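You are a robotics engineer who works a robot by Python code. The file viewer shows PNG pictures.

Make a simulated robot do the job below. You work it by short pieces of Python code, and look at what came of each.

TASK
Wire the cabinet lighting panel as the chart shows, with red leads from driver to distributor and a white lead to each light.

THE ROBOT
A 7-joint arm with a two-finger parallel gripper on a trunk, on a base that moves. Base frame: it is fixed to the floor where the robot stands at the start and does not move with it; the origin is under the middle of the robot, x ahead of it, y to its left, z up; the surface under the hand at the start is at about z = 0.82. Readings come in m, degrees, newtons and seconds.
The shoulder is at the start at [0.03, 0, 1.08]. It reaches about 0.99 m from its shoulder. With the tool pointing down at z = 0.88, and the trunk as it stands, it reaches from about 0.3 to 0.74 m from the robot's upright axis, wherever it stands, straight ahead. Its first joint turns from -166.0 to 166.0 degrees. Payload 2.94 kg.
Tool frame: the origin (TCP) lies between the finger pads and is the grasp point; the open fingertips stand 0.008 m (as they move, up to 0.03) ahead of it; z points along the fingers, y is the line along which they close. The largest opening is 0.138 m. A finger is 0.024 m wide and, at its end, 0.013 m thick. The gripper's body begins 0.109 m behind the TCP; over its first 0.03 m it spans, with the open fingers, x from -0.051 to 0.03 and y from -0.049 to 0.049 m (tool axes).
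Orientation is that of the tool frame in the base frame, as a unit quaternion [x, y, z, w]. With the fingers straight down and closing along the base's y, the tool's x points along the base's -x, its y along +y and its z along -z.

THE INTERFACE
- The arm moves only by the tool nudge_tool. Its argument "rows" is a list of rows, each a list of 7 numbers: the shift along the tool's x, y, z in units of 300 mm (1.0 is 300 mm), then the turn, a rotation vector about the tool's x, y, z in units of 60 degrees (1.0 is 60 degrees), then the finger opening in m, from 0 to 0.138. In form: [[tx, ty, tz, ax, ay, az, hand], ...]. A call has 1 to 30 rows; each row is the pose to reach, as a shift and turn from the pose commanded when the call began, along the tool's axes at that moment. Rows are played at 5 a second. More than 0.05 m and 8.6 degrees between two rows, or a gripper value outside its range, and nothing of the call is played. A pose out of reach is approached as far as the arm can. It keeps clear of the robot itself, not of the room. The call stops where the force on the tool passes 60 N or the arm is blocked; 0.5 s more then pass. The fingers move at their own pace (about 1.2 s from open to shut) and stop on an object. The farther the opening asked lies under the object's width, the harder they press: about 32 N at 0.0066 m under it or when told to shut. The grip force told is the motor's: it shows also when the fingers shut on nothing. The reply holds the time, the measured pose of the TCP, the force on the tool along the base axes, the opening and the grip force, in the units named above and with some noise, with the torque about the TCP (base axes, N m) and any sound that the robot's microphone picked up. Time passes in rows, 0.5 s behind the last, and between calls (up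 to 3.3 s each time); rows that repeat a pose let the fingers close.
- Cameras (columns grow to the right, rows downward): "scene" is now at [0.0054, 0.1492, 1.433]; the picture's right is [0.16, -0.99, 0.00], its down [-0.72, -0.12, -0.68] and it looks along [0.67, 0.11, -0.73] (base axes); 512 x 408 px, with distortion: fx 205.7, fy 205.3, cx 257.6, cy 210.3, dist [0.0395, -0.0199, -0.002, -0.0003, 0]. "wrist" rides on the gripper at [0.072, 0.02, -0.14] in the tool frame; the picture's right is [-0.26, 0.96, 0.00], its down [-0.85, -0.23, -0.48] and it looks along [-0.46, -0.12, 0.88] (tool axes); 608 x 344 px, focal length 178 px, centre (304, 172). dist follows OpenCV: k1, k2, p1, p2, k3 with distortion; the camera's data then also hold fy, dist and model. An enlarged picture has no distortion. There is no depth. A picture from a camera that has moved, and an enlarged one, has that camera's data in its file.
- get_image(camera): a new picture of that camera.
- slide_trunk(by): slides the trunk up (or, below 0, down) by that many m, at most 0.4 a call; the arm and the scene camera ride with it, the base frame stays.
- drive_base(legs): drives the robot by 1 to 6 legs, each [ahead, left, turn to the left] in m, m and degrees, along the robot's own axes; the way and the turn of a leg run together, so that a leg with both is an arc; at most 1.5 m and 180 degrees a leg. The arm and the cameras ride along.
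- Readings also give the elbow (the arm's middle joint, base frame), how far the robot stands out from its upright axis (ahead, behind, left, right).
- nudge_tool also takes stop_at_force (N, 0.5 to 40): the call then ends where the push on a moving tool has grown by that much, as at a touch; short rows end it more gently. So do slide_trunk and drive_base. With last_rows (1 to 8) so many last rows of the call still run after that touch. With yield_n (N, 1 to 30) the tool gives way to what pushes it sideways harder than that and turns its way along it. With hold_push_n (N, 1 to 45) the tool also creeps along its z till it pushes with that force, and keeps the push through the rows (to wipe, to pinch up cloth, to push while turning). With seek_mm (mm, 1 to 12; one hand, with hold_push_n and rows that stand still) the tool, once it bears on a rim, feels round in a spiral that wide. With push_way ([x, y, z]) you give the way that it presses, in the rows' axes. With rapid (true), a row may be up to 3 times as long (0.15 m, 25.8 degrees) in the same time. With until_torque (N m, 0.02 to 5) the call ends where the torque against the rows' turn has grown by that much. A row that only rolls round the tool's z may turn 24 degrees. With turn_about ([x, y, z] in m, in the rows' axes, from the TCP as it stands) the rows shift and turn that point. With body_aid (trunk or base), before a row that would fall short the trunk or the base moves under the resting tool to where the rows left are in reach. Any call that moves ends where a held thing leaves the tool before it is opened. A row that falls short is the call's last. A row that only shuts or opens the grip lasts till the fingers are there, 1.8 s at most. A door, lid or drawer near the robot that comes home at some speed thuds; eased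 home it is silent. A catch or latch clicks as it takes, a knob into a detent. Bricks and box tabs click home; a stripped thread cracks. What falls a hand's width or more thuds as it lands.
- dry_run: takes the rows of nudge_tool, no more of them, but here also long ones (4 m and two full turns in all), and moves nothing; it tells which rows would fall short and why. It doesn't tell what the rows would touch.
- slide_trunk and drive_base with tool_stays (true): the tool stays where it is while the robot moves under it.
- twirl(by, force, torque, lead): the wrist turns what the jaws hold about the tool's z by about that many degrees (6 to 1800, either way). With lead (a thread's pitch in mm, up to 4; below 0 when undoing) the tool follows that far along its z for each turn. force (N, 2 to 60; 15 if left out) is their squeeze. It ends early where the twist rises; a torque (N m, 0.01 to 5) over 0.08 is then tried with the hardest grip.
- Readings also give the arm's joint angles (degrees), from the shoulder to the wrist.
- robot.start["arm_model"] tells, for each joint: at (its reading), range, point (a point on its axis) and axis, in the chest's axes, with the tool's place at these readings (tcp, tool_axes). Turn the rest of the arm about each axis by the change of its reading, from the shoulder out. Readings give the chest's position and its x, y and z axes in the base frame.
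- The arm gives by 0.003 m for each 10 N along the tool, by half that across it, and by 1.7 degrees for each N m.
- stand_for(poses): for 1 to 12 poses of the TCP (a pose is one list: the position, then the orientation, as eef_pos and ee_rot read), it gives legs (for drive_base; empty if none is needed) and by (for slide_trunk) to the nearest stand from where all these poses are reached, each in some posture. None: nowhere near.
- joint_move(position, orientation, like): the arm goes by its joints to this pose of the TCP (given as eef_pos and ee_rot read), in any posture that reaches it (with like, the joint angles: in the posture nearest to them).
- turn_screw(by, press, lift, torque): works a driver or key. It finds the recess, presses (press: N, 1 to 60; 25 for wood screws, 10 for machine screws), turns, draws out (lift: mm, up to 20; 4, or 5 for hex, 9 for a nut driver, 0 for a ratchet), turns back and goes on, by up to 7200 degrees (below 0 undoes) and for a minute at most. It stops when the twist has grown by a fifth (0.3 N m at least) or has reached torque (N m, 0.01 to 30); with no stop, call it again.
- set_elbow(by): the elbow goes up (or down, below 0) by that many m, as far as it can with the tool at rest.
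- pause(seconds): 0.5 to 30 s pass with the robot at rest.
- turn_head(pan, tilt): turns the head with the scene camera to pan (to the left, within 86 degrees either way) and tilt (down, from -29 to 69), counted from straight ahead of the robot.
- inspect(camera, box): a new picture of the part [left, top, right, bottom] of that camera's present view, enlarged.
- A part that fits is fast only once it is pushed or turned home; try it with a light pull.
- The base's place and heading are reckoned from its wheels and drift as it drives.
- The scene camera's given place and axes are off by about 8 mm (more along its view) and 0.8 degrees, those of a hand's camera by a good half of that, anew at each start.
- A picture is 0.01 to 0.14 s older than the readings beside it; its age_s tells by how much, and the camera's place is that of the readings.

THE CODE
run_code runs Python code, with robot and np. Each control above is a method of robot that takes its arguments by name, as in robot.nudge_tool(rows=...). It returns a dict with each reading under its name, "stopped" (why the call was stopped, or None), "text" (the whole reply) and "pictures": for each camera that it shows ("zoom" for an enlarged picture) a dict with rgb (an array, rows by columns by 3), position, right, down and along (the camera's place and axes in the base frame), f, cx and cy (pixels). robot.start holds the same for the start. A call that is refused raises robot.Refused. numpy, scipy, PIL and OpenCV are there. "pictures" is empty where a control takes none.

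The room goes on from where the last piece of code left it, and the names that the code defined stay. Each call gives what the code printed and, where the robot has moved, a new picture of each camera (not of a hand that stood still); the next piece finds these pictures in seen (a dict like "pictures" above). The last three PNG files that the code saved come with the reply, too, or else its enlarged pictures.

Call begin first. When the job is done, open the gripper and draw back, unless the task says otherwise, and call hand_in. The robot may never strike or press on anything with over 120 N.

Request:
begin()

```text
The code runs in /workdir/runs/start0.
time_s: 0.0
eef_pos: [0.4175, -0.1111, 1.0882]
ee_rot: [0.0, 1.0, 0.0, 0.0]
contact_force: [0.5, -0.6, 0.4]
ft_torque: [-0.02, 0.04, -0.03]
finger_gap: 0.1379
finger_force: 0.1
joint angles: [19.7, 4.2, 3.9, 104.0, -0.3, 71.8, -15.7]
elbow: [0.089, -0.0203, 1.438]
trunk travel left (down, up): [-0.3, 0.154]
robot x, y, heading: [0.0033, -0.0001, -0.2]
stands out: [0.469, 0.283, 0.283, 0.283]
chest position: [0.0004, 0.0007, 1.0801]
chest axes: [[1.0, 0.0, 0.0], [0.0, 1.0, 0.0], [0.0, 0.0, 1.0]]
head pan, tilt: [9.4, 47.2]
at 0 s; pictures: scene, wrist
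```

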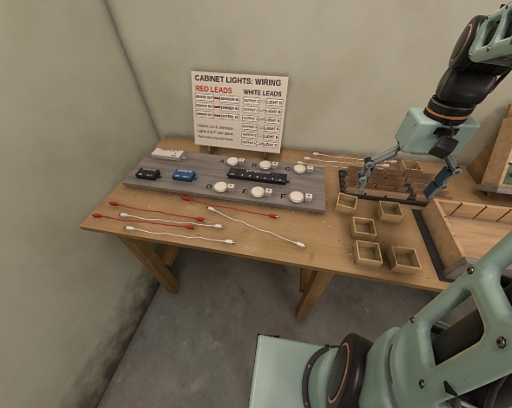

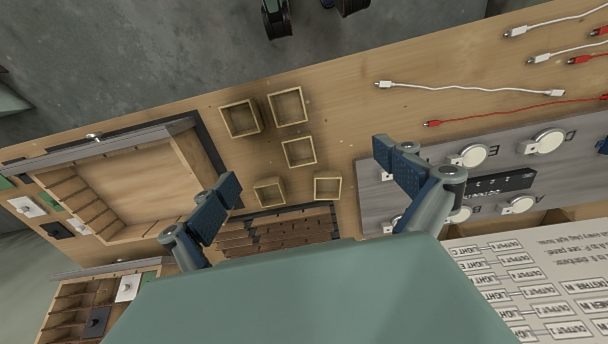

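```python
r=robot.inspect(camera="scene", box=[180,60,300,160])
print(r['text'])
r=robot.inspect(camera="scene", box=[115,135,235,215])
r=robot.inspect(camera="scene", box=[210,140,335,220])
print(robot.start.keys())
print(robot.start['arm_model'])
```

```text
4.19 times; it has an f, cx and cy of its own
dict_keys(['stopped', 'text', 'time_s', 'eef_pos', 'ee_rot', 'contact_force', 'ft_torque', 'finger_gap', 'finger_force', 'joint angles', 'elbow', 'trunk travel left (down, up)', 'robot x, y, heading', 'stands out', 'chest position', 'chest axes', 'head pan, tilt', 'pictures', 'arm_model'])
{'at': [19.71, 4.19, 3.89, 104.0, -0.31, 71.82, -15.73], 'range': [[-164.0, 164.0], [-84.0, 118.0], [-147.0, 147.0], [2.0, 147.0], [-164.0, 164.0], [-115.0, 115.0], [-172.0, 172.0]], 'point': [[0.03, 0.0, -0.14], [0.03, 0.0, 0.0], [0.0374, -0.0027, 0.1077], [0.0876, -0.0182, 0.3565], [0.2002, -0.0501, 0.3541], [0.4179, -0.1114, 0.2798], [0.4179, -0.1114, 0.2098]], 'axis': [[0.0, 0.0, -1.0], [0.3372, 0.9414, 0.0], [0.0688, -0.0246, 0.9973], [0.2728, 0.9621, 0.005], [0.9145, -0.2577, -0.312], [0.2712, 0.9625, -0.0002], [0.0, -0.0002, -1.0]], 'slides': [False, False, False, False, False, False, False], 'tcp': [0.4179, -0.1115, 0.0078], 'tool_axes': [[-1.0, 0.0001, 0.0], [0.0001, 1.0, -0.0002], [0.0, -0.0002, -1.0]]}
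at 0 s; pictures: 002_zoom.png, 003_zoom.png, 004_zoom.png
```

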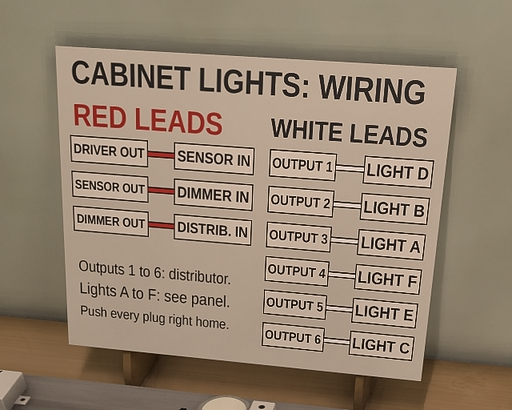

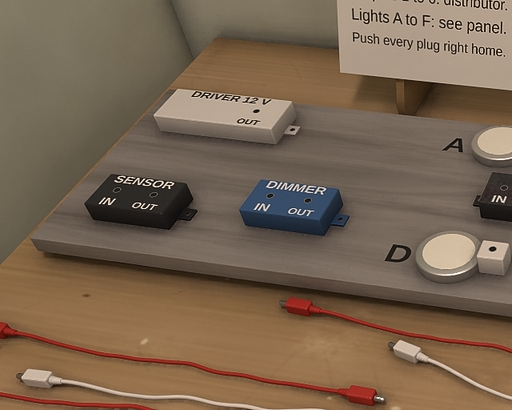

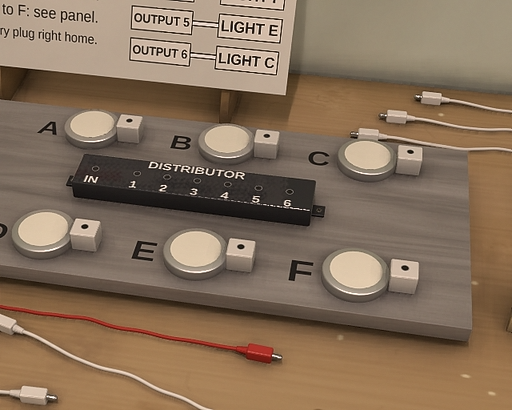

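```python
r=robot.inspect(camera="scene", box=[80,180,210,260])
r=robot.inspect(camera="scene", box=[180,180,320,270])
r=robot.inspect(camera="scene", box=[290,130,420,210])
print(r['pictures']['zoom'].keys())
for k,v in robot.start['pictures'].items():
    print(k,{a:b for a,b in v.items() if a!='rgb'})
```

```text
dict_keys(['position', 'right', 'down', 'along', 'f', 'cx', 'cy', 'age_s', 'rgb'])
scene {'position': array([0.0054, 0.1492, 1.433 ]), 'right': array([ 0.1639, -0.9865,  0.    ]), 'down': array([-0.724 , -0.1203, -0.6792]), 'along': array([ 0.67  ,  0.1113, -0.7339]), 'f': 205.7, 'cx': 257.6, 'cy': 210.3, 'fy': 205.3, 'dist': array([ 0.0395, -0.0199, -0.002 , -0.0003,  0.    ]), 'model': 'radial', 'age_s': 0.037}
wrist {'position': array([ 0.3471, -0.0925,  1.2279]), 'right': array([2.637e-01, 9.646e-01, 2.000e-04]), 'down': array([ 0.848 , -0.2319,  0.4765]), 'along': array([ 0.4596, -0.1255, -0.8792]), 'f': 177.7, 'cx': 304.0, 'cy': 172.0, 'age_s': 0.015}
at 0 s; pictures: 005_zoom.png, 006_zoom.png, 007_zoom.png
```

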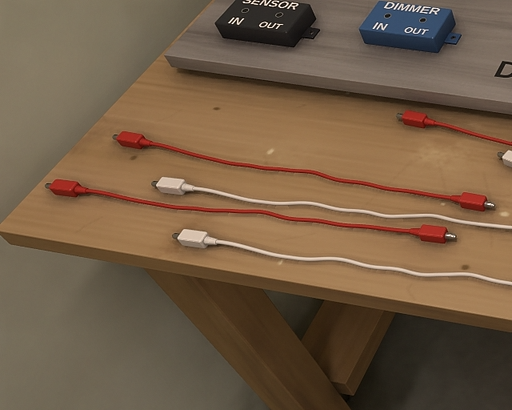

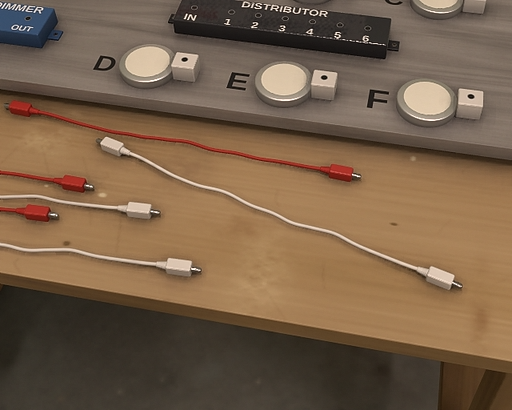

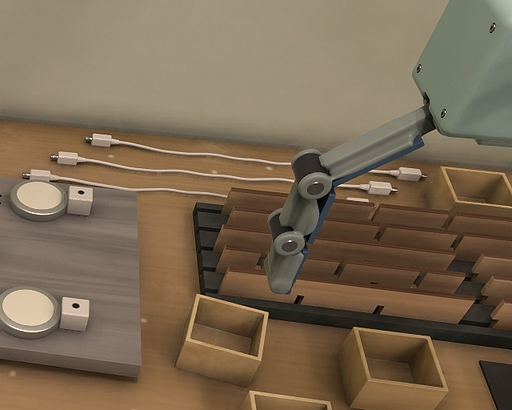

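```python
import cv2, time
from scipy.spatial.transform import Rotation as Rot
from PIL import Image
np.set_printoptions(precision=4,suppress=True,linewidth=150)
def ray(p,u,v):
    if 'dist' in p and p['dist'] is not None:
        K=np.array([[p['f'],0,p['cx']],[0,p.get('fy',p['f']),p['cy']],[0,0,1]])
        x,y=cv2.undistortPoints(np.array([[[u,v]]],float),K,np.array(p['dist'],float))[0,0]
    else:
        x=(u-p['cx'])/p['f']; y=(v-p['cy'])/p['f']
    d=np.array(p['along'])+x*np.array(p['right'])+y*np.array(p['down'])
    return np.array(p['position'],float),d/np.linalg.norm(d)
def onz(p,u,v,z):
    o,d=ray(p,u,v); return o+d*(z-o[2])/d[2]
def proj(p,X):
    X=np.array(X,float)-p['position']
    c=np.array([X@p['right'],X@p['down'],X@p['along']])
    if 'dist' in p and p['dist'] is not None:
        K=np.array([[p['f'],0,p['cx']],[0,p.get('fy',p['f']),p['cy']],[0,0,1]])
        return cv2.projectPoints(c.reshape(1,1,3),np.zeros(3),np.zeros(3),K,np.array(p['dist'],float))[0][0,0]
    return np.array([p['cx']+p['f']*c[0]/c[2],p['cy']+p['f']*c[1]/c[2]])
S=robot.start['pictures']['scene']
for n,(u,v,z) in dict(tabFL=(80,226,.82),tabBL=(167,135,.82),tabFR=(440,290,.82),panFL=(123,182,.84),panFR=(325,211,.84),panBR=(324,171,.84),panBL=(155,150,.84),
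  drv=(175,156,.86),sen_in=(143,172,.86),dim_in=(178,173,.86),dist_in=(233,172,.86),d6=(281,177,.86),A=(242,160,.86),C=(310,168,.86),D=(230,185,.86),F=(309,196,.86),
  r1a=(112,203,.825),r1b=(199,219,.825),r2a=(96,215,.825),r2b=(190,227,.825),r3a=(185,198,.825),r3b=(274,216,.825),w1a=(123,215,.825),w1b=(218,226,.825),w2a=(129,228,.825),w2b=(229,241,.825),w3a=(210,208,.825),w3b=(301,245,.825),
  w4a=(315,154,.825),w4b=(394,162,.825),w5a=(306,158,.825),w5b=(386,166,.825),w6a=(300,162,.825),chartL=(194,144,.86),chartR=(279,153,.86)).items():
    print(n,onz(S,u,v,z))
```

```text
tabFL [0.3764 0.8811 0.82  ]
tabBL [1.0859 0.8823 0.82  ]
tabFR [ 0.3355 -0.3409  0.82  ]
panFL [0.6168 0.8545 0.84  ]
panFR [ 0.586  -0.0209  0.84  ]
panBR [ 0.8488 -0.0298  0.84  ]
panBL [0.8872 0.8469 0.84  ]
drv [0.8236 0.7006 0.86  ]
sen_in [0.6759 0.7854 0.86  ]
dim_in [0.6962 0.6287 0.86  ]
dist_in [0.7458 0.3862 0.86  ]
d6 [0.7453 0.1664 0.86  ]
A [0.8468 0.3662 0.86  ]
C [0.8339 0.0392 0.86  ]
D [0.6547 0.3767 0.86  ]
F [0.6403 0.0439 0.86  ]
r1a [0.5019 0.8362 0.825 ]
r1b [0.4779 0.4572 0.825 ]
r2a [0.432  0.8548 0.825 ]
r2b [0.435  0.4762 0.825 ]
r3a [0.5799 0.5566 0.825 ]
r3b [0.5409 0.1729 0.825 ]
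w1a [0.4491 0.7536 0.825 ]
w1b [0.4566 0.3749 0.825 ]
w2a [0.3942 0.6941 0.825 ]
w2b [0.3977 0.3168 0.825 ]
w3a [0.5412 0.4341 0.825 ]
w3b [0.4226 0.0655 0.825 ]
w4a [1.0159 0.0058 0.825 ]
w4b [ 1.0002 -0.3835  0.825 ]
w5a [0.9701 0.0527 0.825 ]
w5b [ 0.9583 -0.3361  0.825 ]
w6a [0.9287 0.0826 0.825 ]
chartL [0.9496 0.6507 0.86  ]
chartR [0.9386 0.1939 0.86  ]
at 0 s; pictures: none, as the robot has not moved
```

```python
def save(p,name,scale=1):
    im=Image.fromarray(np.array(p['rgb']).astype(np.uint8))
    if scale!=1: im=im.resize((int(im.width*scale),int(im.height*scale)),Image.LANCZOS)
    im.save(name)
views={}
for i,(pan,tilt) in enumerate([(0,69),(70,50),(-60,50)]):
    r=robot.turn_head(pan=pan,tilt=tilt)
    p=r['pictures'].get('scene') or robot.get_image(camera='scene')['pictures']['scene']
    views[i]=p
    save(p,f'v{i}.png',2)
    print(r['text'])
```

```text
time_s: 1.2
eef_pos: [0.4175, -0.1111, 1.0882]
ee_rot: [0.0, 1.0, 0.0, 0.0]
contact_force: [-0.6, -0.5, 0.7]
ft_torque: [-0.01, 0.02, 0.04]
finger_gap: 0.1379
finger_force: 0.1
joint angles: [19.7, 4.2, 3.9, 104.0, -0.3, 71.8, -15.7]
elbow: [0.089, -0.0203, 1.438]
trunk travel left (down, up): [-0.3, 0.154]
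robot x, y, heading: [0.0033, -0.0001, -0.2]
stands out: [0.469, 0.283, 0.283, 0.283]
chest position: [0.0004, 0.0007, 1.0801]
chest axes: [[1.0, 0.0, 0.0], [0.0, 1.0, 0.0], [0.0, 0.0, 1.0]]
head pan, tilt: [0.0, 68.7]
time_s: 3.1
eef_pos: [0.4175, -0.1111, 1.0882]
ee_rot: [0.0, 1.0, 0.0, 0.0]
contact_force: [-0.4, -0.1, -1.1]
ft_torque: [0.02, 0.0, -0.02]
finger_gap: 0.1379
finger_force: 0.1
joint angles: [19.7, 4.2, 3.9, 104.0, -0.3, 71.8, -15.7]
elbow: [0.089, -0.0203, 1.438]
trunk travel left (down, up): [-0.3, 0.154]
robot x, y, heading: [0.0033, -0.0001, -0.2]
stands out: [0.469, 0.283, 0.288, 0.283]
chest position: [0.0004, 0.0007, 1.0801]
chest axes: [[1.0, 0.0, 0.0], [0.0, 1.0, 0.0], [0.0, 0.0, 1.0]]
head pan, tilt: [70.0, 50.0]
time_s: 5.6
eef_pos: [0.4175, -0.1111, 1.0882]
ee_rot: [0.0, 1.0, 0.0, 0.0]
contact_force: [0.2, 0.3, -0.6]
ft_torque: [0.01, -0.02, -0.01]
finger_gap: 0.1379
finger_force: 0.0
joint angles: [19.7, 4.2, 3.9, 104.0, -0.3, 71.8, -15.7]
elbow: [0.089, -0.0203, 1.438]
trunk travel left (down, up): [-0.3, 0.154]
robot x, y, heading: [0.0033, -0.0001, -0.2]
stands out: [0.469, 0.283, 0.283, 0.283]
chest position: [0.0004, 0.0007, 1.0801]
chest axes: [[1.0, 0.0, 0.0], [0.0, 1.0, 0.0], [0.0, 0.0, 1.0]]
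head pan, tilt: [-60.1, 50.0]
at 6 s; pictures: scene, wrist, v0.png, v1.png, v2.png
```

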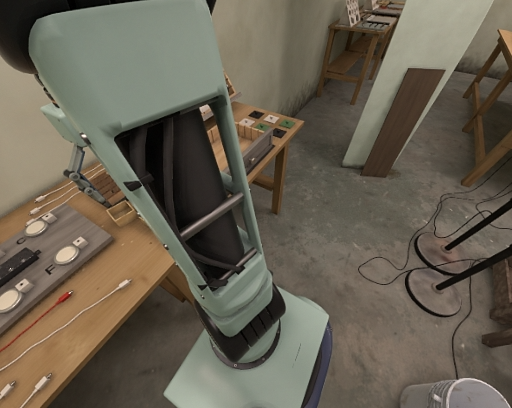

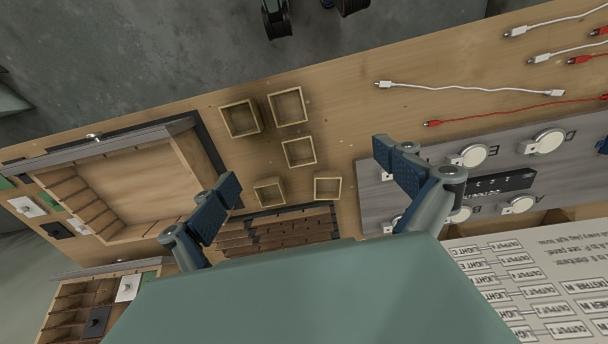

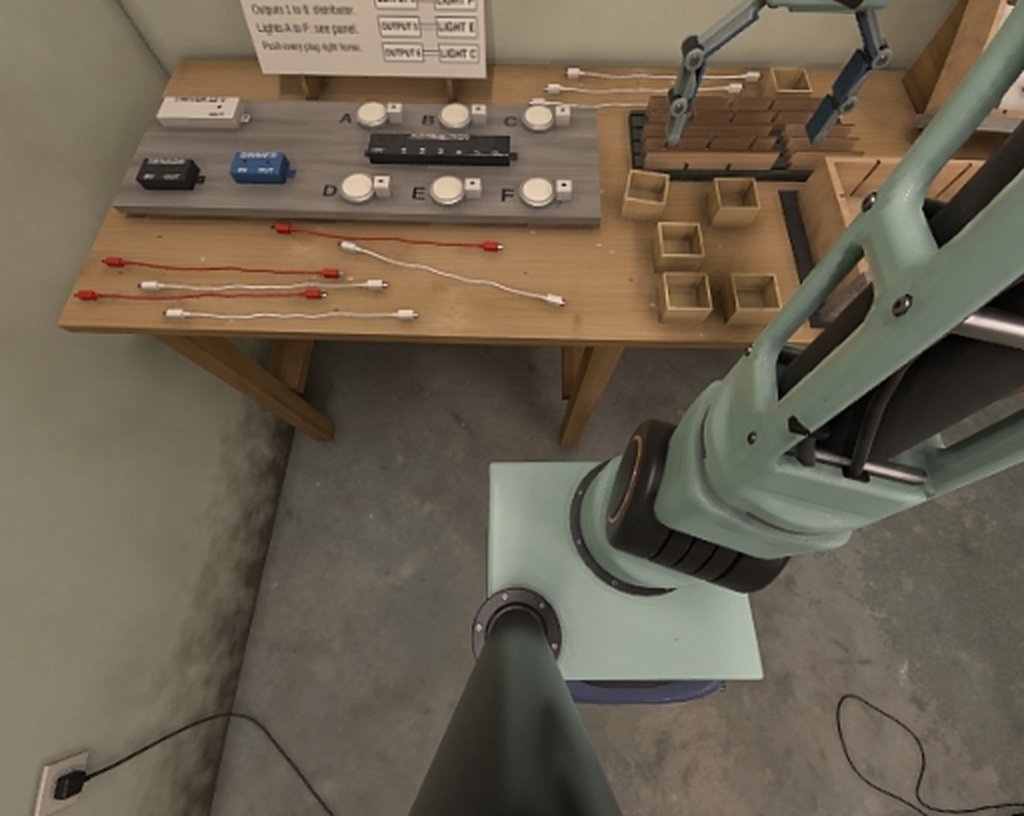

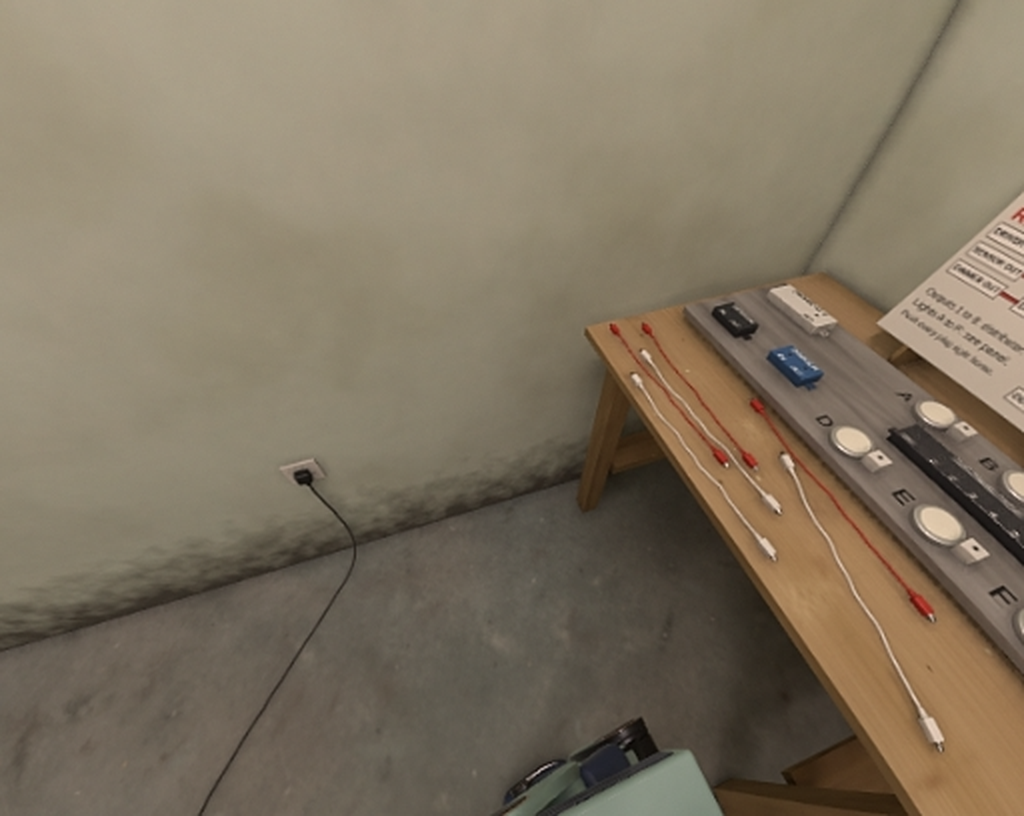

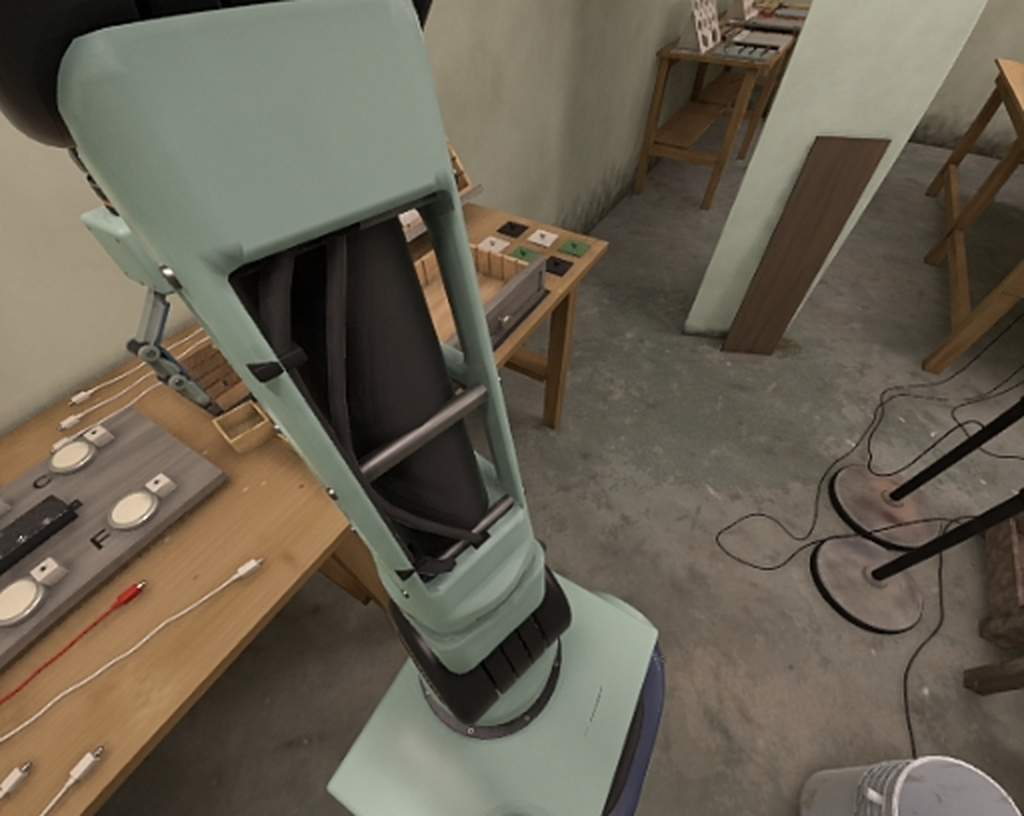

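```python
p=views[0]
print({a:b for a,b in p.items() if a!='rgb'})
for n,(u,v,z) in dict(legL=(330,438,0),legM=(570,446,0),wallfloor=(265,540,0),wallfloor2=(215,800,0),plateFL=(490,463,.92),plateFL2=(490,463,.88),plateBR=(762,678,.92),tabFL=(60,326,.82),tabF=(800,343,.82),tabBL=(180,60,.82)).items():
    print(n,onz(p,u/2,v/2,z))
p=views[1]
for n,(u,v,z) in dict(legL=(587,510,0),wall1=(400,525,0),wall2=(0,648,0),tabFL=(585,329,.82),tabBL=(822,274,.82),wheel=(640,720,.1),plateFL=(688,752,.92)).items():
    print(n,onz(p,u/2,v/2,z))
p=views[2]
for n,(u,v,z) in dict(legR=(553,428,0),stand=(815,570,0),bucket=(810,790,0.1),plateFL=(330,790,.92),plateFR=(657,632,.92)).items():
    print(n,onz(p,u/2,v/2,z))
r=robot.turn_head(pan=0,tilt=50)
```

```text
{'position': array([-0.0202,  0.135 ,  1.4053]), 'right': array([-0.0006, -1.    ,  0.    ]), 'down': array([-0.9314,  0.0005, -0.364 ]), 'along': array([ 0.364 , -0.0002, -0.9314]), 'f': 205.7, 'cx': 257.6, 'cy': 210.3, 'fy': 205.3, 'dist': array([ 0.0395, -0.0199, -0.002 , -0.0003,  0.    ]), 'model': 'radial', 'age_s': 0.019}
legL [0.4617 0.798  0.    ]
legM [ 0.431  -0.0614  0.    ]
wallfloor [0.1102 0.9491 0.    ]
wallfloor2 [-0.5616  0.935  -0.    ]
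plateFL [0.1139 0.1656 0.92  ]
plateFL2 [0.125  0.1681 0.88  ]
plateBR [-0.1094 -0.1129  0.92  ]
tabFL [0.3742 0.8814 0.82  ]
tabF [ 0.343  -0.3273  0.82  ]
tabBL [1.0796 0.8887 0.82  ]
legL [0.4637 0.8242 0.    ]
wall1 [-0.218   1.0078  0.    ]
wall2 [-1.4484  1.0158  0.    ]
tabFL [0.3754 0.9022 0.82  ]
tabBL [1.0719 0.8921 0.82  ]
wheel [0.2861 0.1942 0.1   ]
plateFL [0.1078 0.1691 0.92  ]
legR [ 0.3918 -1.0219  0.    ]
stand [-0.6671 -0.9061  0.    ]
bucket [-0.6665 -0.2539  0.1   ]
plateFL [0.1006 0.159  0.92  ]
plateFR [-0.1176 -0.1179  0.92  ]
at 7 s; pictures: scene, wrist
```

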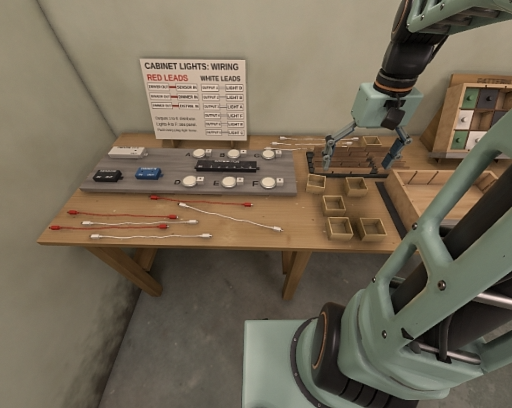

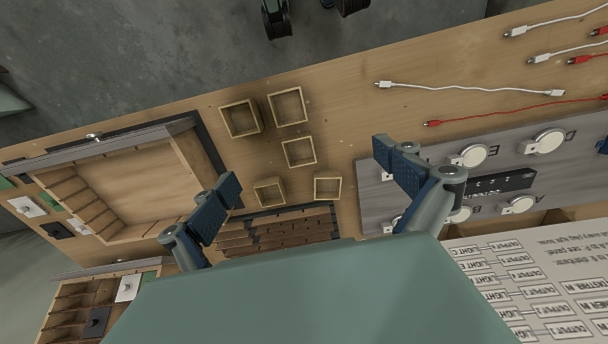

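```python
AM=robot.start['arm_model']
AT=np.array(AM['at']); PT=np.array(AM['point']); AX=np.array(AM['axis']); AX=AX/np.linalg.norm(AX,axis=1)[:,None]; RNG=np.array(AM['range'])
T0=np.array(AM['tcp']); R0=np.array(AM['tool_axes']).T
def fk(q,all=False):
    R=np.eye(3); t=np.zeros(3); pts=[]; axs=[]
    for i in range(7):
        pts.append(R@PT[i]+t); axs.append(R@AX[i])
        Ri=Rot.from_rotvec(AX[i]*np.radians(q[i]-AT[i])).as_matrix()
        ti=PT[i]-Ri@PT[i]
        t=R@ti+t; R=R@Ri
    if all: return R@T0+t,R@R0,np.array(pts),np.array(axs)
    return R@T0+t,R@R0
ST={}
def upd(r):
    for k,v in r.items():
        if k not in('pictures',): ST[k]=v
    return r
upd(r)
def pose(): return np.array(ST['eef_pos'],float),Rot.from_quat(ST['ee_rot']).as_matrix()
GRIP=[0.138]
def brief(r=None):
    P,R=pose()
    print('t',ST['time_s'],'P',P,'z',R[:,2].round(3),'x',R[:,0].round(3),'F',ST['contact_force'],'gap',ST['finger_gap'],ST['finger_force'],'q',ST['joint angles'],'stop',ST['stopped'])
def mkrows(way,step=0.03,astep=6.,grip=None,start=None):
    P0,R0_=start if start is not None else pose()
    rows=[]; Pa,Ra=P0,R0_
    g=GRIP[0] if grip is None else grip
    for Pb,Rb in way:
        Pb=np.array(Pb,float)
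        if Rb is None: Rb=Ra
        rv=Rot.from_matrix(Ra.T@Rb).as_rotvec()
        n=int(max(1,np.ceil(np.linalg.norm(Pb-Pa)/step),np.ceil(np.degrees(np.linalg.norm(rv))/astep)))
        for k in range(1,n+1):
            s=k/n
            rows.append((Pa+(Pb-Pa)*s,Ra@Rot.from_rotvec(rv*s).as_matrix()))
        Pa,Ra=Pb,Rb
    return rows
def torows(ps,g,start=None):
    P0,R0_=start if start is not None else pose()
    return [list(map(float,list(R0_.T@(P-P0)/0.3)+list(np.degrees(Rot.from_matrix(R0_.T@R).as_rotvec())/60)+[g])) for P,R in ps]
def path(way,step=0.03,astep=6.,grip=None,verbose=True,**kw):
    if grip is not None: GRIP[0]=grip
    ps=mkrows(way,step,astep)
    i=0
    while i<len(ps):
        P0,R0_=pose()
        j=i
        while j<len(ps) and j-i<30 and np.degrees(Rot.from_matrix(R0_.T@ps[j][1]).magnitude())<150: j+=1
        r=upd(robot.nudge_tool(rows=torows(ps[i:j],GRIP[0]),**kw))
        P,R=pose()
        e=np.linalg.norm(P-ps[j-1][0]); ea=np.degrees(Rot.from_matrix(R.T@ps[j-1][1]).magnitude())
        if r['stopped'] or e>0.006 or ea>2.5:
            if verbose: print('!! stopped:',r['stopped'],'err',round(e,4),round(ea,1))
            break
        i=j
    if verbose: brief()
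    return r
def goto(P,R=None,**kw): return path([(P,R)],**kw)
def Rtool(yaw,tilt,cam='up'):
    # tool z: tilted by `tilt` from straight down toward the horizontal heading `yaw`; cam 'up': camera (+x) on the upper/far side
    h=np.array([np.cos(np.radians(yaw)),np.sin(np.radians(yaw)),0]); t=np.radians(tilt)
    z=h*np.sin(t)+np.array([0,0,-1])*np.cos(t)
    x=h*np.cos(t)+np.array([0,0,1])*np.sin(t)
    if cam!='up': x=-x
    return np.stack([x,np.cross(z,x),z],1)
def dry(way,step=0.05,astep=8.):
    ps=mkrows(way,step,astep)
    if len(ps)>30: ps=[ps[int(round(k))] for k in np.linspace(0,len(ps)-1,30)]
    r=robot.dry_run(rows=torows(ps,GRIP[0])); print(r['text']); return r
print(fk(ST['joint angles']), pose())
print(fk([0,0,0,0,0,0,0],True))
dry([([0.33,-0.05,1.1],Rtool(180,25,'up'))])
```

```text
(array([ 0.418 , -0.1113,  0.0077]), array([[-1.    ,  0.0003,  0.0002],
       [ 0.0003,  1.    , -0.0001],
       [-0.0002, -0.0001, -1.    ]])) (array([ 0.4175, -0.1111,  1.0882]), array([[-1.,  0.,  0.],
       [ 0.,  1.,  0.],
       [ 0.,  0., -1.]]))
(array([ 0.03  , -0.0001,  0.982 ]), array([[ 1.    ,  0.    , -0.0001],
       [-0.    ,  1.    , -0.0001],
       [ 0.0001,  0.0001,  1.    ]]), array([[ 0.03  ,  0.    , -0.14  ],
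       [ 0.03  ,  0.    , -0.    ],
       [ 0.03  , -0.    ,  0.108 ],
       [ 0.0642, -0.    ,  0.36  ],
       [ 0.03  , -0.    ,  0.4719],
       [ 0.03  ,  0.    ,  0.71  ],
       [ 0.03  ,  0.    ,  0.78  ]]), array([[ 0.    ,  0.    , -1.    ],
       [-0.0001,  1.    ,  0.    ],
       [ 0.    ,  0.    ,  1.    ],
       [-0.    ,  1.    ,  0.    ],
       [-0.    , -0.0001,  1.    ],
       [ 0.    ,  1.    ,  0.0001],
       [-0.0001, -0.0001,  1.    ]]))
every row is in reach
at 7 s; pictures: scene, wrist
```

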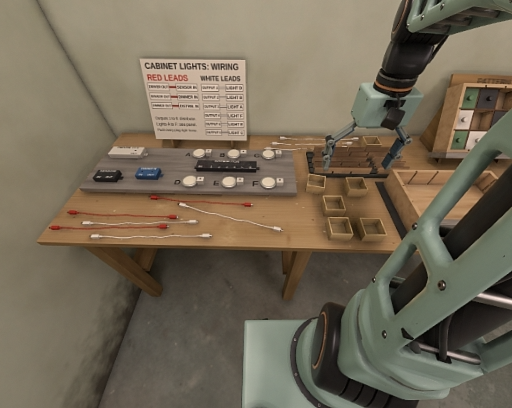

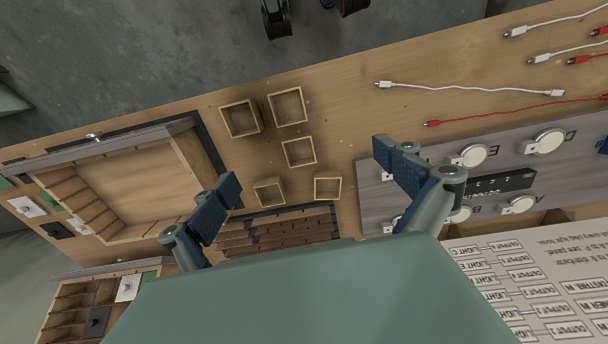

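```python
dry([([0.30,-0.05,1.06],Rtool(180,48,'up'))])
r=goto([0.30,-0.05,1.06],Rtool(180,48,'up'))
print(r['text'])
save(r['pictures']['wrist'],'a.png',2)
```

```text
every row is in reach
t 9.3 P [ 0.3006 -0.0507  1.0596] z [-0.744 -0.003 -0.668] x [-0.668 -0.001  0.744] F [0.5, 0.1, 0.8] gap 0.1379 0.0 q [11.5, 21.4, 6.8, 101.6, -5.9, 105.2, -3.3] stop None
time_s: 9.3
eef_pos: [0.3006, -0.0507, 1.0596]
ee_rot: [-0.001, 0.913, -0.001, -0.407]
contact_force: [0.5, 0.1, 0.8]
ft_torque: [-0.02, 0.0, 0.02]
finger_gap: 0.1379
finger_force: 0.0
joint angles: [11.5, 21.4, 6.8, 101.6, -5.9, 105.2, -3.3]
elbow: [0.1905, -0.0274, 1.4013]
joints allow a turn about the tool's z of: [230.0, -200.0]
trunk travel left (down, up): [-0.3, 0.154]
robot x, y, heading: [0.0033, -0.0001, -0.2]
stands out: [0.553, 0.283, 0.283, 0.283]
chest position: [0.0003, 0.0007, 1.0801]
chest axes: [[1.0, 0.0, 0.0001], [0.0, 1.0, 0.0], [-0.0001, 0.0, 1.0]]
head pan, tilt: [0.1, 50.0]
Traceback (most recent call last):
  File "code7", line 4, in <module>
    save(r['pictures']['wrist'],'a.png',2)
         ~~~~~~~~~~~~~^^^^^^^^^
KeyError: 'wrist'
at 9 s; pictures: scene, wrist
```

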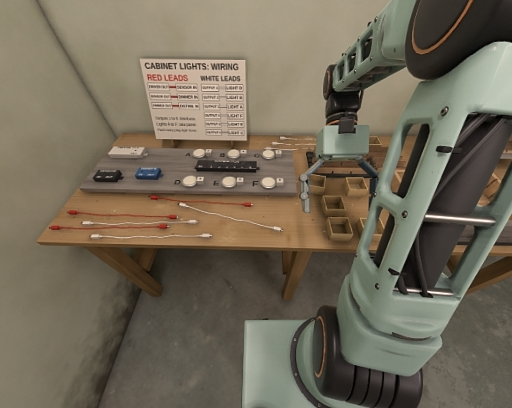

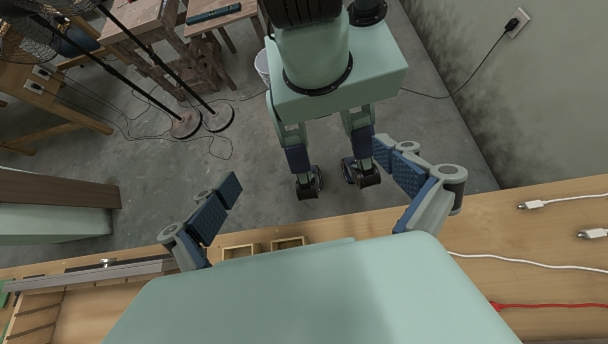

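```python
def wpic(): return robot.get_image(camera='wrist')['pictures']['wrist']
def spic(): return robot.get_image(camera='scene')['pictures']['scene']
def zoom(cam,box): return robot.inspect(camera=cam,box=[float(b) for b in box])['pictures']['zoom']
z=zoom('wrist',[200,20,460,220])
p=seen['wrist']
for n,(u,v,zz) in dict(wheelR=(307,198,0.05),wheelL=(368,186,.05),plR=(276,105,.92),plL=(407,66,.92)).items(): print(n,onz(p,u,v,zz))
```

```text
wheelR [ 0.109  -0.2003  0.05  ]
wheelL [0.1164 0.1995 0.05  ]
plR [ 0.0909 -0.1027  0.92  ]
plL [0.0886 0.1602 0.92  ]
at 9 s; pictures: 022_zoom.png
```

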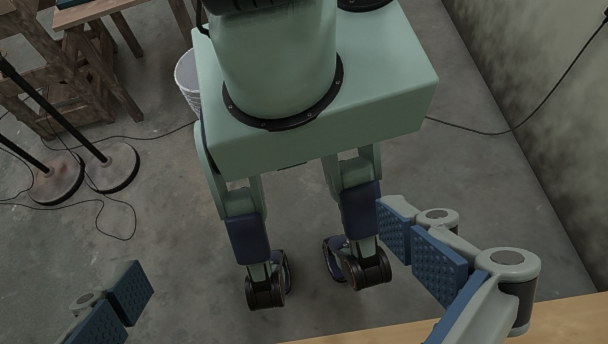

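```python
def tri(obs):
    A=np.zeros((3,3)); b=np.zeros(3); rs=[]
    for p,u,v in obs:
        o,d=ray(p,u,v); M=np.eye(3)-np.outer(d,d); A+=M; b+=M@o; rs.append((o,M))
    X=np.linalg.solve(A,b)
    return X,[round(float(np.linalg.norm(M@(X-o))),4) for o,M in rs]
W0=robot.start['pictures']['wrist']
print(tri([(W0,279,33),(p,307,194)]))
print(tri([(W0,355,7),(p,368,181)]))
print(tri([(W0,279,33),(z,266,298)]))
print(tri([(p,407,66),(views[0],245,231.5)]))
def pq(P,R): return list(map(float,list(P)+list(Rot.from_matrix(R).as_quat())))
for P,R in [([1.0,0.0,0.85],Rtool(90,45)),([0.93,0.08,0.85],Rtool(90,45)),([0.85,0.37,0.9],Rtool(90,45)),([0.85,0.37,0.9],Rtool(0,0))]:
    r=robot.stand_for(poses=[pq(P,R)]); print(r['text'])
```

```text
(array([ 0.2039, -0.1326,  0.5262]), [0.0093, 0.0093])
(array([0.2125, 0.0977, 0.5608]), [0.0085, 0.0085])
(array([ 0.2002, -0.1318,  0.514 ]), [0.0113, 0.0113])
(array([0.1057, 0.1575, 0.9359]), [0.0079, 0.0079])
legs: None
by: None
legs: None
by: None
legs: [[0.375, 0.3, 0.0]]
by: -0.3
legs: [[0.375, 0.3, 0.0]]
by: -0.3
at 9 s; pictures: scene, wrist
```

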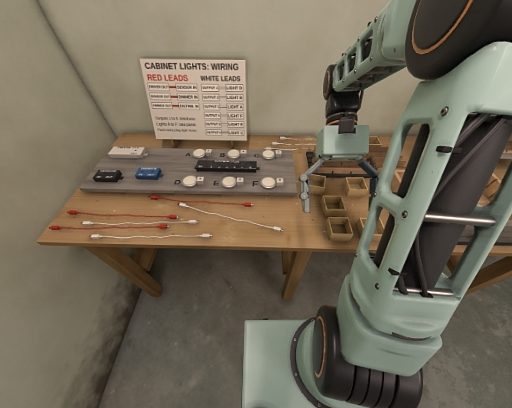

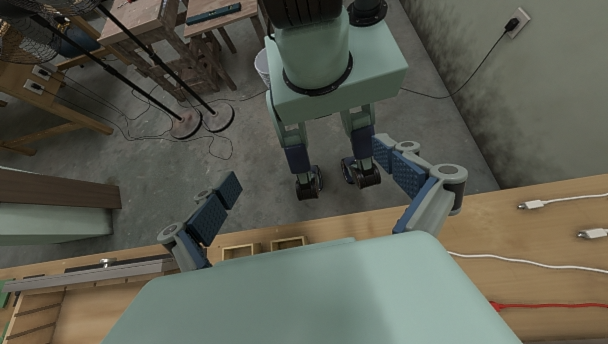

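```python
r=goto([0.42,-0.05,1.12],Rtool(0,0,'down'))
t0=ST['time_s']
r=upd(robot.drive_base(legs=[[0,0.42,0]])); print(r['text'])
r=upd(robot.turn_head(pan=-5,tilt=48))
```

```text
t 11.6 P [ 0.4195 -0.0511  1.1199] z [ 0.  0. -1.] x [-1.     0.004  0.   ] F [0.0, -0.4, -0.1] gap 0.1379 0.0 q [13.6, 1.6, 6.3, 101.7, -0.1, 76.7, -7.1] stop None
time_s: 15.6
eef_pos: [0.4197, 0.3665, 1.1207]
ee_rot: [0.005, 1.0, 0.0, 0.0]
contact_force: [-0.6, -0.5, -0.4]
ft_torque: [-0.02, -0.03, -0.02]
finger_gap: 0.1379
finger_force: 0.1
joint angles: [13.6, 1.7, 6.3, 101.5, -0.1, 76.8, -7.1]
elbow: [0.0734, 0.4108, 1.4388]
trunk travel left (down, up): [-0.3, 0.154]
robot x, y, heading: [-0.0016, 0.4193, -0.6]
stands out: [0.471, 0.283, 0.283, 0.283]
chest position: [-0.0005, 0.4196, 1.0792]
chest axes: [[1.0, -0.0072, 0.0], [0.0072, 1.0, -0.0005], [0.0, 0.0005, 1.0]]
head pan, tilt: [0.1, 50.0]
at 17 s; pictures: scene, wrist
```

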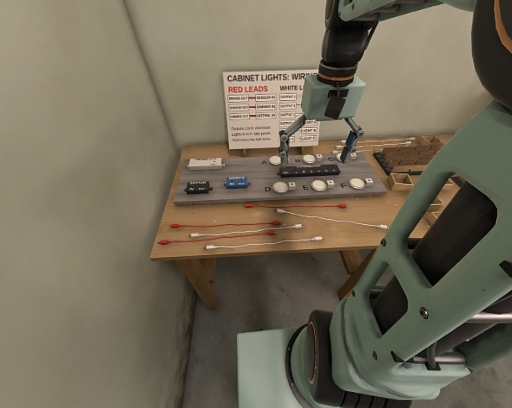

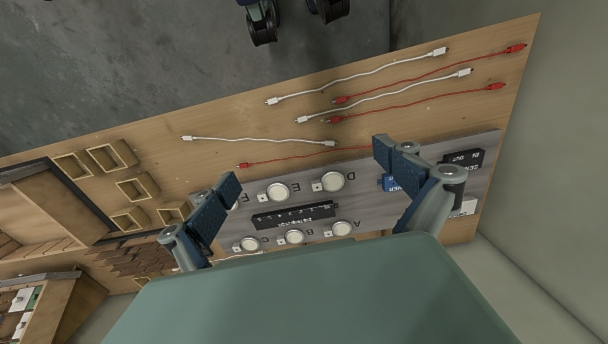

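```python
r=upd(robot.drive_base(legs=[[0.07,0,0]])); print(r['time_s'],r['robot x, y, heading'],r['stopped'])
r=goto([0.70,0.28,0.97],Rtool(0,0,'down'))
p=wpic(); save(p,'a.png',2)
z=zoom('wrist',[220,110,400,212]); save(z,'b.png',1.5)
```

```text
17.9 [0.067, 0.4165, -0.5] None
t 20.3 P [0.6997 0.2801 0.9696] z [-0.002  0.002 -1.   ] x [-1.    -0.     0.002] F [0.4, 0.0, 0.4] gap 0.1379 0.0 q [14.8, 43.7, 3.9, 64.3, -2.7, 72.3, -11.5] stop None
at 20 s; pictures: scene, wrist, a.png, b.png
```

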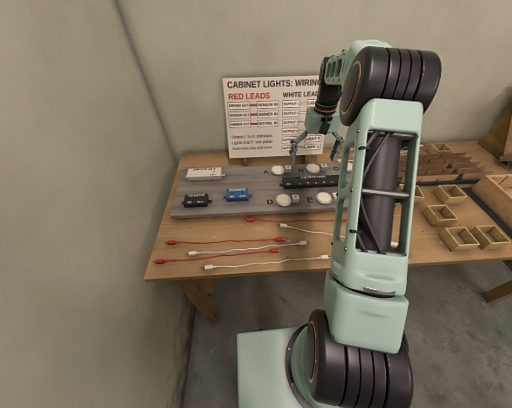

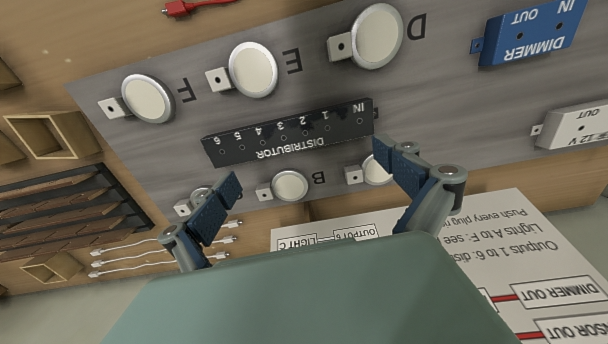

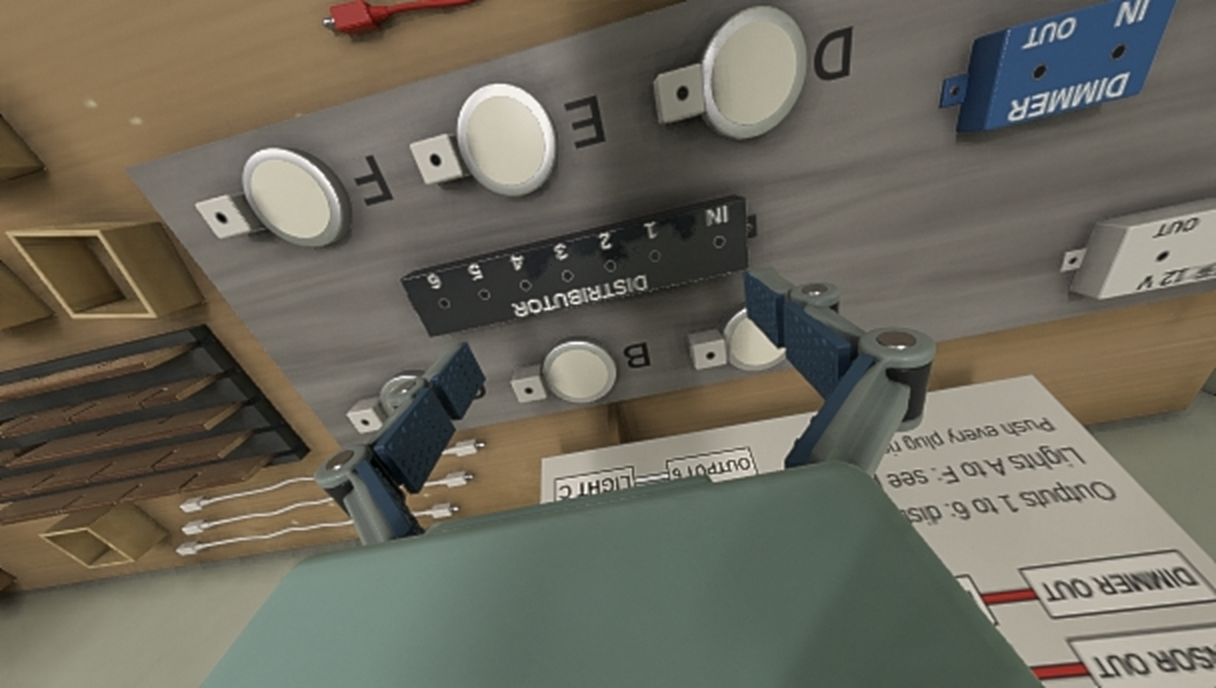

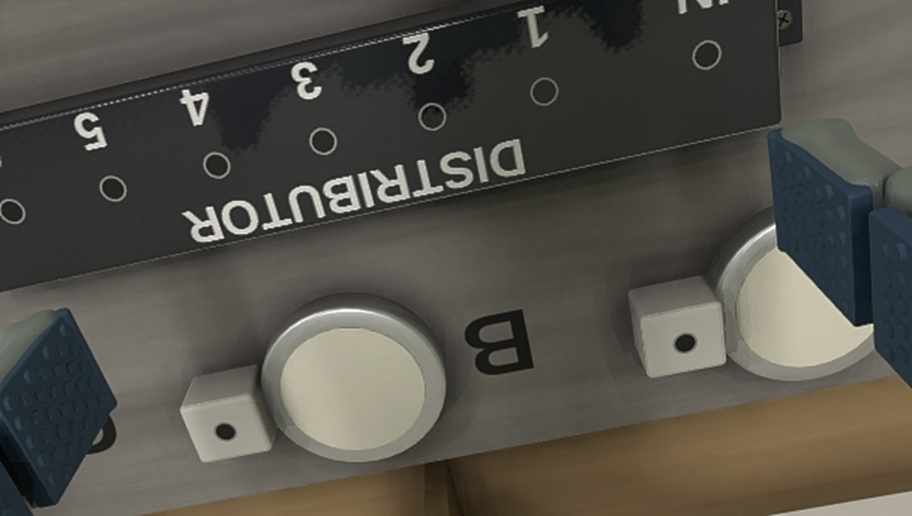

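```python
SK={}
for n,(u,v) in dict(F=(222,217),E=(435,160),D=(682,93),A=(710,355),B=(529,390),C=(364,422),dIN=(719,242),d1=(655,256),d2=(610,266),d3=(567,275),d4=(525,285),d5=(484,294),d6=(444,303),dimO=(1039,71),dimI=(1119,51),drv=(1162,255)).items():
    SK[n]=onz(p,u/2,v/2,0.86); print(n,SK[n])
def ortho(p,C,half=0.02,res=0.0001,ex=(0,-1,0),ey=(-1,0,0),halfy=None):
    # image columns along ex, rows along ey; default: top view with +x up, +y left
    n=int(round(half/res)); m=int(round((halfy or half)/res))
    a,b=np.meshgrid(np.arange(-n,n+1)*res,np.arange(-m,m+1)*res)
    X=np.array(C,float)+a[...,None]*np.array(ex,float)+b[...,None]*np.array(ey,float)-p['position']
    x=X@p['right']; y=X@p['down']; w=X@p['along']
    x=x/w; y=y/w
    if p.get('dist') is not None:
        k1,k2,p1,p2,k3=p['dist']; r2=x*x+y*y; k=1+k1*r2+k2*r2*r2
        x,y=x*k+2*p1*x*y+p2*(r2+2*x*x), y*k+p1*(r2+2*y*y)+2*p2*x*y
    u=p['cx']+p['f']*x; v=p['cy']+p.get('fy',p['f'])*y
    u[w<=0]=-1e4
    return cv2.remap(np.array(p['rgb']).astype(np.uint8),(u+PIXOFF).astype(np.float32),(v+PIXOFF).astype(np.float32),cv2.INTER_CUBIC)
PIXOFF=0.
def zoomat(p,X,k=6,cam='wrist'):
    u,v=proj(p,X); H,W=p['rgb'].shape[:2]
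    w,h=W/k/2,H/k/2
    if not(3<u<W-3 and 3<v<H-3): return None
    u=min(max(u,w),W-w); v=min(max(v,h),H-h)
    return zoom(cam,[u-w,v-h,u+w,v+h])
tiles=[]
t0=time.time()
for n in ['F','E','D','A','B','dIN','d3','d6','dimO','drv']:
    z=zoomat(p,SK[n]); tiles.append(ortho(z,SK[n],0.012))
print(time.time()-t0,{a:b for a,b in z.items() if a!='rgb'},z['rgb'].shape)
Image.fromarray(np.vstack([np.hstack(tiles[:5]),np.hstack(tiles[5:])])).save('a.png')
print(robot.get_image(camera='wrist')['time_s'] if 'time_s' in robot.get_image(camera='wrist') else robot.get_image(camera='wrist').keys())
```

```text
F [0.5985 0.0397 0.86  ]
E [0.6052 0.1934 0.86  ]
D [0.6115 0.3487 0.86  ]
A [0.7922 0.3413 0.86  ]
B [0.7856 0.1861 0.86  ]
C [0.779  0.0294 0.86  ]
dIN [0.7029 0.3593 0.86  ]
d1 [0.7007 0.3143 0.86  ]
d2 [0.6992 0.2816 0.86  ]
d3 [0.6974 0.2498 0.86  ]
d4 [0.6964 0.2176 0.86  ]
d5 [0.6949 0.1856 0.86  ]
d6 [0.6935 0.1535 0.86  ]
dimO [0.6546 0.5475 0.86  ]
dimI [0.6564 0.5883 0.86  ]
drv [0.7955 0.6639 0.86  ]
4.982102155685425 {'position': array([0.6294, 0.2976, 1.1113]), 'right': array([0.2623, 0.965 , 0.0058]), 'down': array([ 0.8491, -0.2336,  0.4737]), 'along': array([ 0.4584, -0.1193, -0.8806]), 'f': 1064.8, 'cx': -1213.9, 'cy': 438.7, 'age_s': 0.017} (344, 608, 3)
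dict_keys(['stopped', 'text', 'taken', 'pictures'])
at 20 s; pictures: a.png
```

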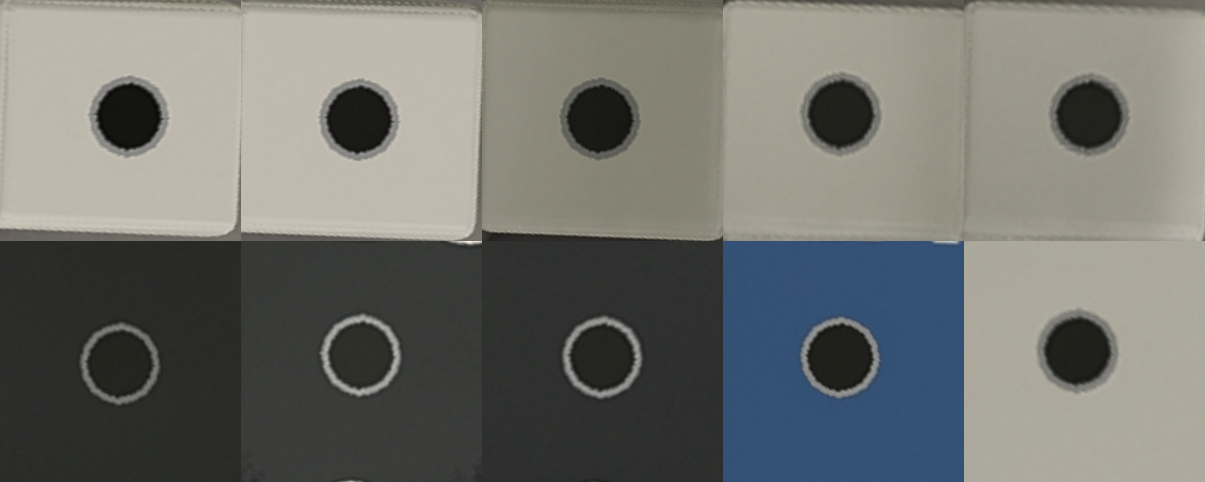

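```python
def tmpl(kind,s,res=0.0001):
    n=int(0.0055/res); a,b=np.meshgrid(np.arange(-n,n+1),np.arange(-n,n+1)); rr=np.hypot(a,b)*res*1000/s
    bg,ring,inn=dict(w=(180,130,25),k=(50,150,40),b=(75,150,30))[kind]
    t=np.where(rr<3.3,inn,np.where(rr<4.0,ring,bg)).astype(np.float32)
    return cv2.GaussianBlur(t,(0,0),1.5)
def kind(n): return 'k' if (n[0]=='d' and n[:3] not in('dim','drv')) or n[:3]=='sen' else ('b' if n[:3]=='dim' else 'w')
def findsock(z,n,C,half=0.016):
    im=ortho(z,C,half); g=cv2.cvtColor(im,cv2.COLOR_RGB2GRAY).astype(np.float32)
    best=None
    for s in (0.88,0.94,1.0,1.06):
        t=tmpl(kind(n),s); m=cv2.matchTemplate(g,t,cv2.TM_CCOEFF_NORMED)
        _,mx,_,loc=cv2.minMaxLoc(m)
        if best is None or mx>best[0]: best=(mx,loc[0]+t.shape[1]//2,loc[1]+t.shape[0]//2,s)
    c=g.shape[0]//2
    X=np.array(C)+np.array([-(best[2]-c)*1e-4,-(best[1]-c)*1e-4,0])
    return X,best[0],best[3],im
OBS=[]
def hidden(p,X):
    u,v=proj(p,X)
    return not(8<u<600 and 6<v<235)
def collect(names):
    robot_r=upd(robot.pause(seconds=0.5))
    p=wpic(); P,R=pose(); out=[]
    for n in names:
        if n not in SK or hidden(p,SK[n]): continue
        z=zoomat(p,SK[n])
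        X,sc,s,im=findsock(z,n,SK[n])
        if sc>0.8:
            o,d=np.array(z['position']),X-z['position']
            c=np.array([d@z['right'],d@z['down'],d@z['along']]); 
            OBS.append(dict(n=n,P=P,R=R,xy=c[:2]/c[2],cam=(np.array(z['position']),np.array([z['right'],z['down'],z['along']]).T),view=len(VIEWS)))
        out.append((n,round(sc,2),s))
    VIEWS.append((P,R,p)); print(out)
VIEWS=[]
SK['senO']=np.array([0.645,0.705,0.86]); SK['senI']=np.array([0.647,0.745,0.86])
ALL=list(SK)
collect(ALL)
for P,R in [([0.66,0.20,0.96],Rtool(0,0,'down')),([0.68,0.33,0.97],Rtool(50,0,'down')),([0.68,0.26,0.97],Rtool(-50,0,'down')),([0.66,0.3,0.98],Rtool(0,25,'down'))]:
    goto(P,R); collect(ALL)
save(wpic(),'a.png')
```

```text
[('F', 0.99, 1.0), ('E', 0.99, 1.0), ('D', 0.99, 1.0), ('A', 1.0, 1.0), ('B', 1.0, 1.0), ('C', 1.0, 1.0), ('dIN', 0.95, 1.0), ('d1', 0.94, 1.0), ('d2', 0.91, 1.0), ('d3', 0.96, 1.0), ('d4', 0.96, 1.0), ('d5', 0.96, 1.0), ('d6', 0.96, 1.0), ('dimO', 0.95, 1.0), ('dimI', 0.95, 1.0), ('drv', 1.0, 1.0)]
t 21.9 P [0.6612 0.201  0.9611] z [ 0.002 -0.004 -1.   ] x [-1.    -0.    -0.002] F [0.1, -0.6, 0.0] gap 0.1379 0.0 q [22.6, 41.3, 3.1, 70.2, -2.3, 68.4, -19.8] stop None
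[('F', 0.99, 1.0), ('E', 0.99, 1.0), ('D', 0.99, 1.0), ('A', 0.41, 1.06), ('B', 1.0, 1.0), ('C', 1.0, 1.0), ('dIN', 0.96, 1.0), ('d1', 0.21, 1.06), ('d2', 0.95, 1.0), ('d3', 0.96, 1.0), ('d4', 0.95, 1.0), ('d5', 0.96, 1.0), ('d6', 0.96, 1.0)]
t 24.7 P [0.6786 0.3295 0.9676] z [ 0.  0. -1.] x [-0.641 -0.768 -0.   ] F [-0.5, -0.2, -0.2] gap 0.1379 0.1 q [17.3, 38.9, 14.7, 74.2, -9.9, 68.2, -52.6] stop None
[('E', 0.99, 1.0), ('D', 0.99, 1.0), ('A', 1.0, 1.0), ('B', 1.0, 1.0), ('C', 0.99, 1.0), ('dIN', 0.97, 1.0), ('d1', 0.95, 1.0), ('d2', 0.95, 1.0), ('d3', 0.96, 1.0), ('d4', 0.95, 1.0), ('d5', 0.96, 1.0), ('d6', 0.95, 1.0), ('dimO', 0.3, 1.06), ('dimI', 0.24, 1.06), ('senO', 0.98, 1.0)]
t 29.0 P [0.68   0.2612 0.9711] z [ 0.  0. -1.] x [-0.645  0.764  0.   ] F [-0.2, 0.3, 0.4] gap 0.1379 0.0 q [10.7, 41.0, -7.2, 69.1, 5.1, 70.3, 31.5] stop None
[('F', 0.42, 0.88), ('E', 1.0, 1.0), ('D', 0.99, 1.0), ('A', 0.99, 1.0), ('B', 1.0, 1.0), ('dIN', 0.95, 1.0), ('d1', 0.93, 1.0), ('d2', 0.95, 1.0), ('d3', 0.96, 1.0), ('d4', 0.96, 1.0), ('d5', 0.97, 1.0), ('d6', 0.98, 1.0)]
t 31.9 P [0.6597 0.2993 0.9807] z [ 0.422 -0.006 -0.907] x [-0.907 -0.001 -0.422] F [-0.9, 0.4, -0.2] gap 0.1379 0.1 q [21.3, 20.7, 8.4, 105.5, 5.6, 29.9, -18.7] stop None
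[('F', 0.99, 1.0), ('E', 0.99, 1.0), ('D', 0.99, 1.0), ('A', 1.0, 1.0), ('B', 1.0, 1.0), ('C', 1.0, 1.0), ('dIN', 0.97, 1.0), ('d1', 0.97, 1.0), ('d2', 0.97, 1.0), ('d3', 0.97, 1.0), ('d4', 0.97, 1.0), ('d5', 0.97, 1.0), ('d6', 0.97, 1.0), ('dimO', 0.97, 1.0), ('dimI', 0.97, 1.0), ('drv', 0.99, 1.0)]
at 32 s; pictures: scene, wrist, a.png
```

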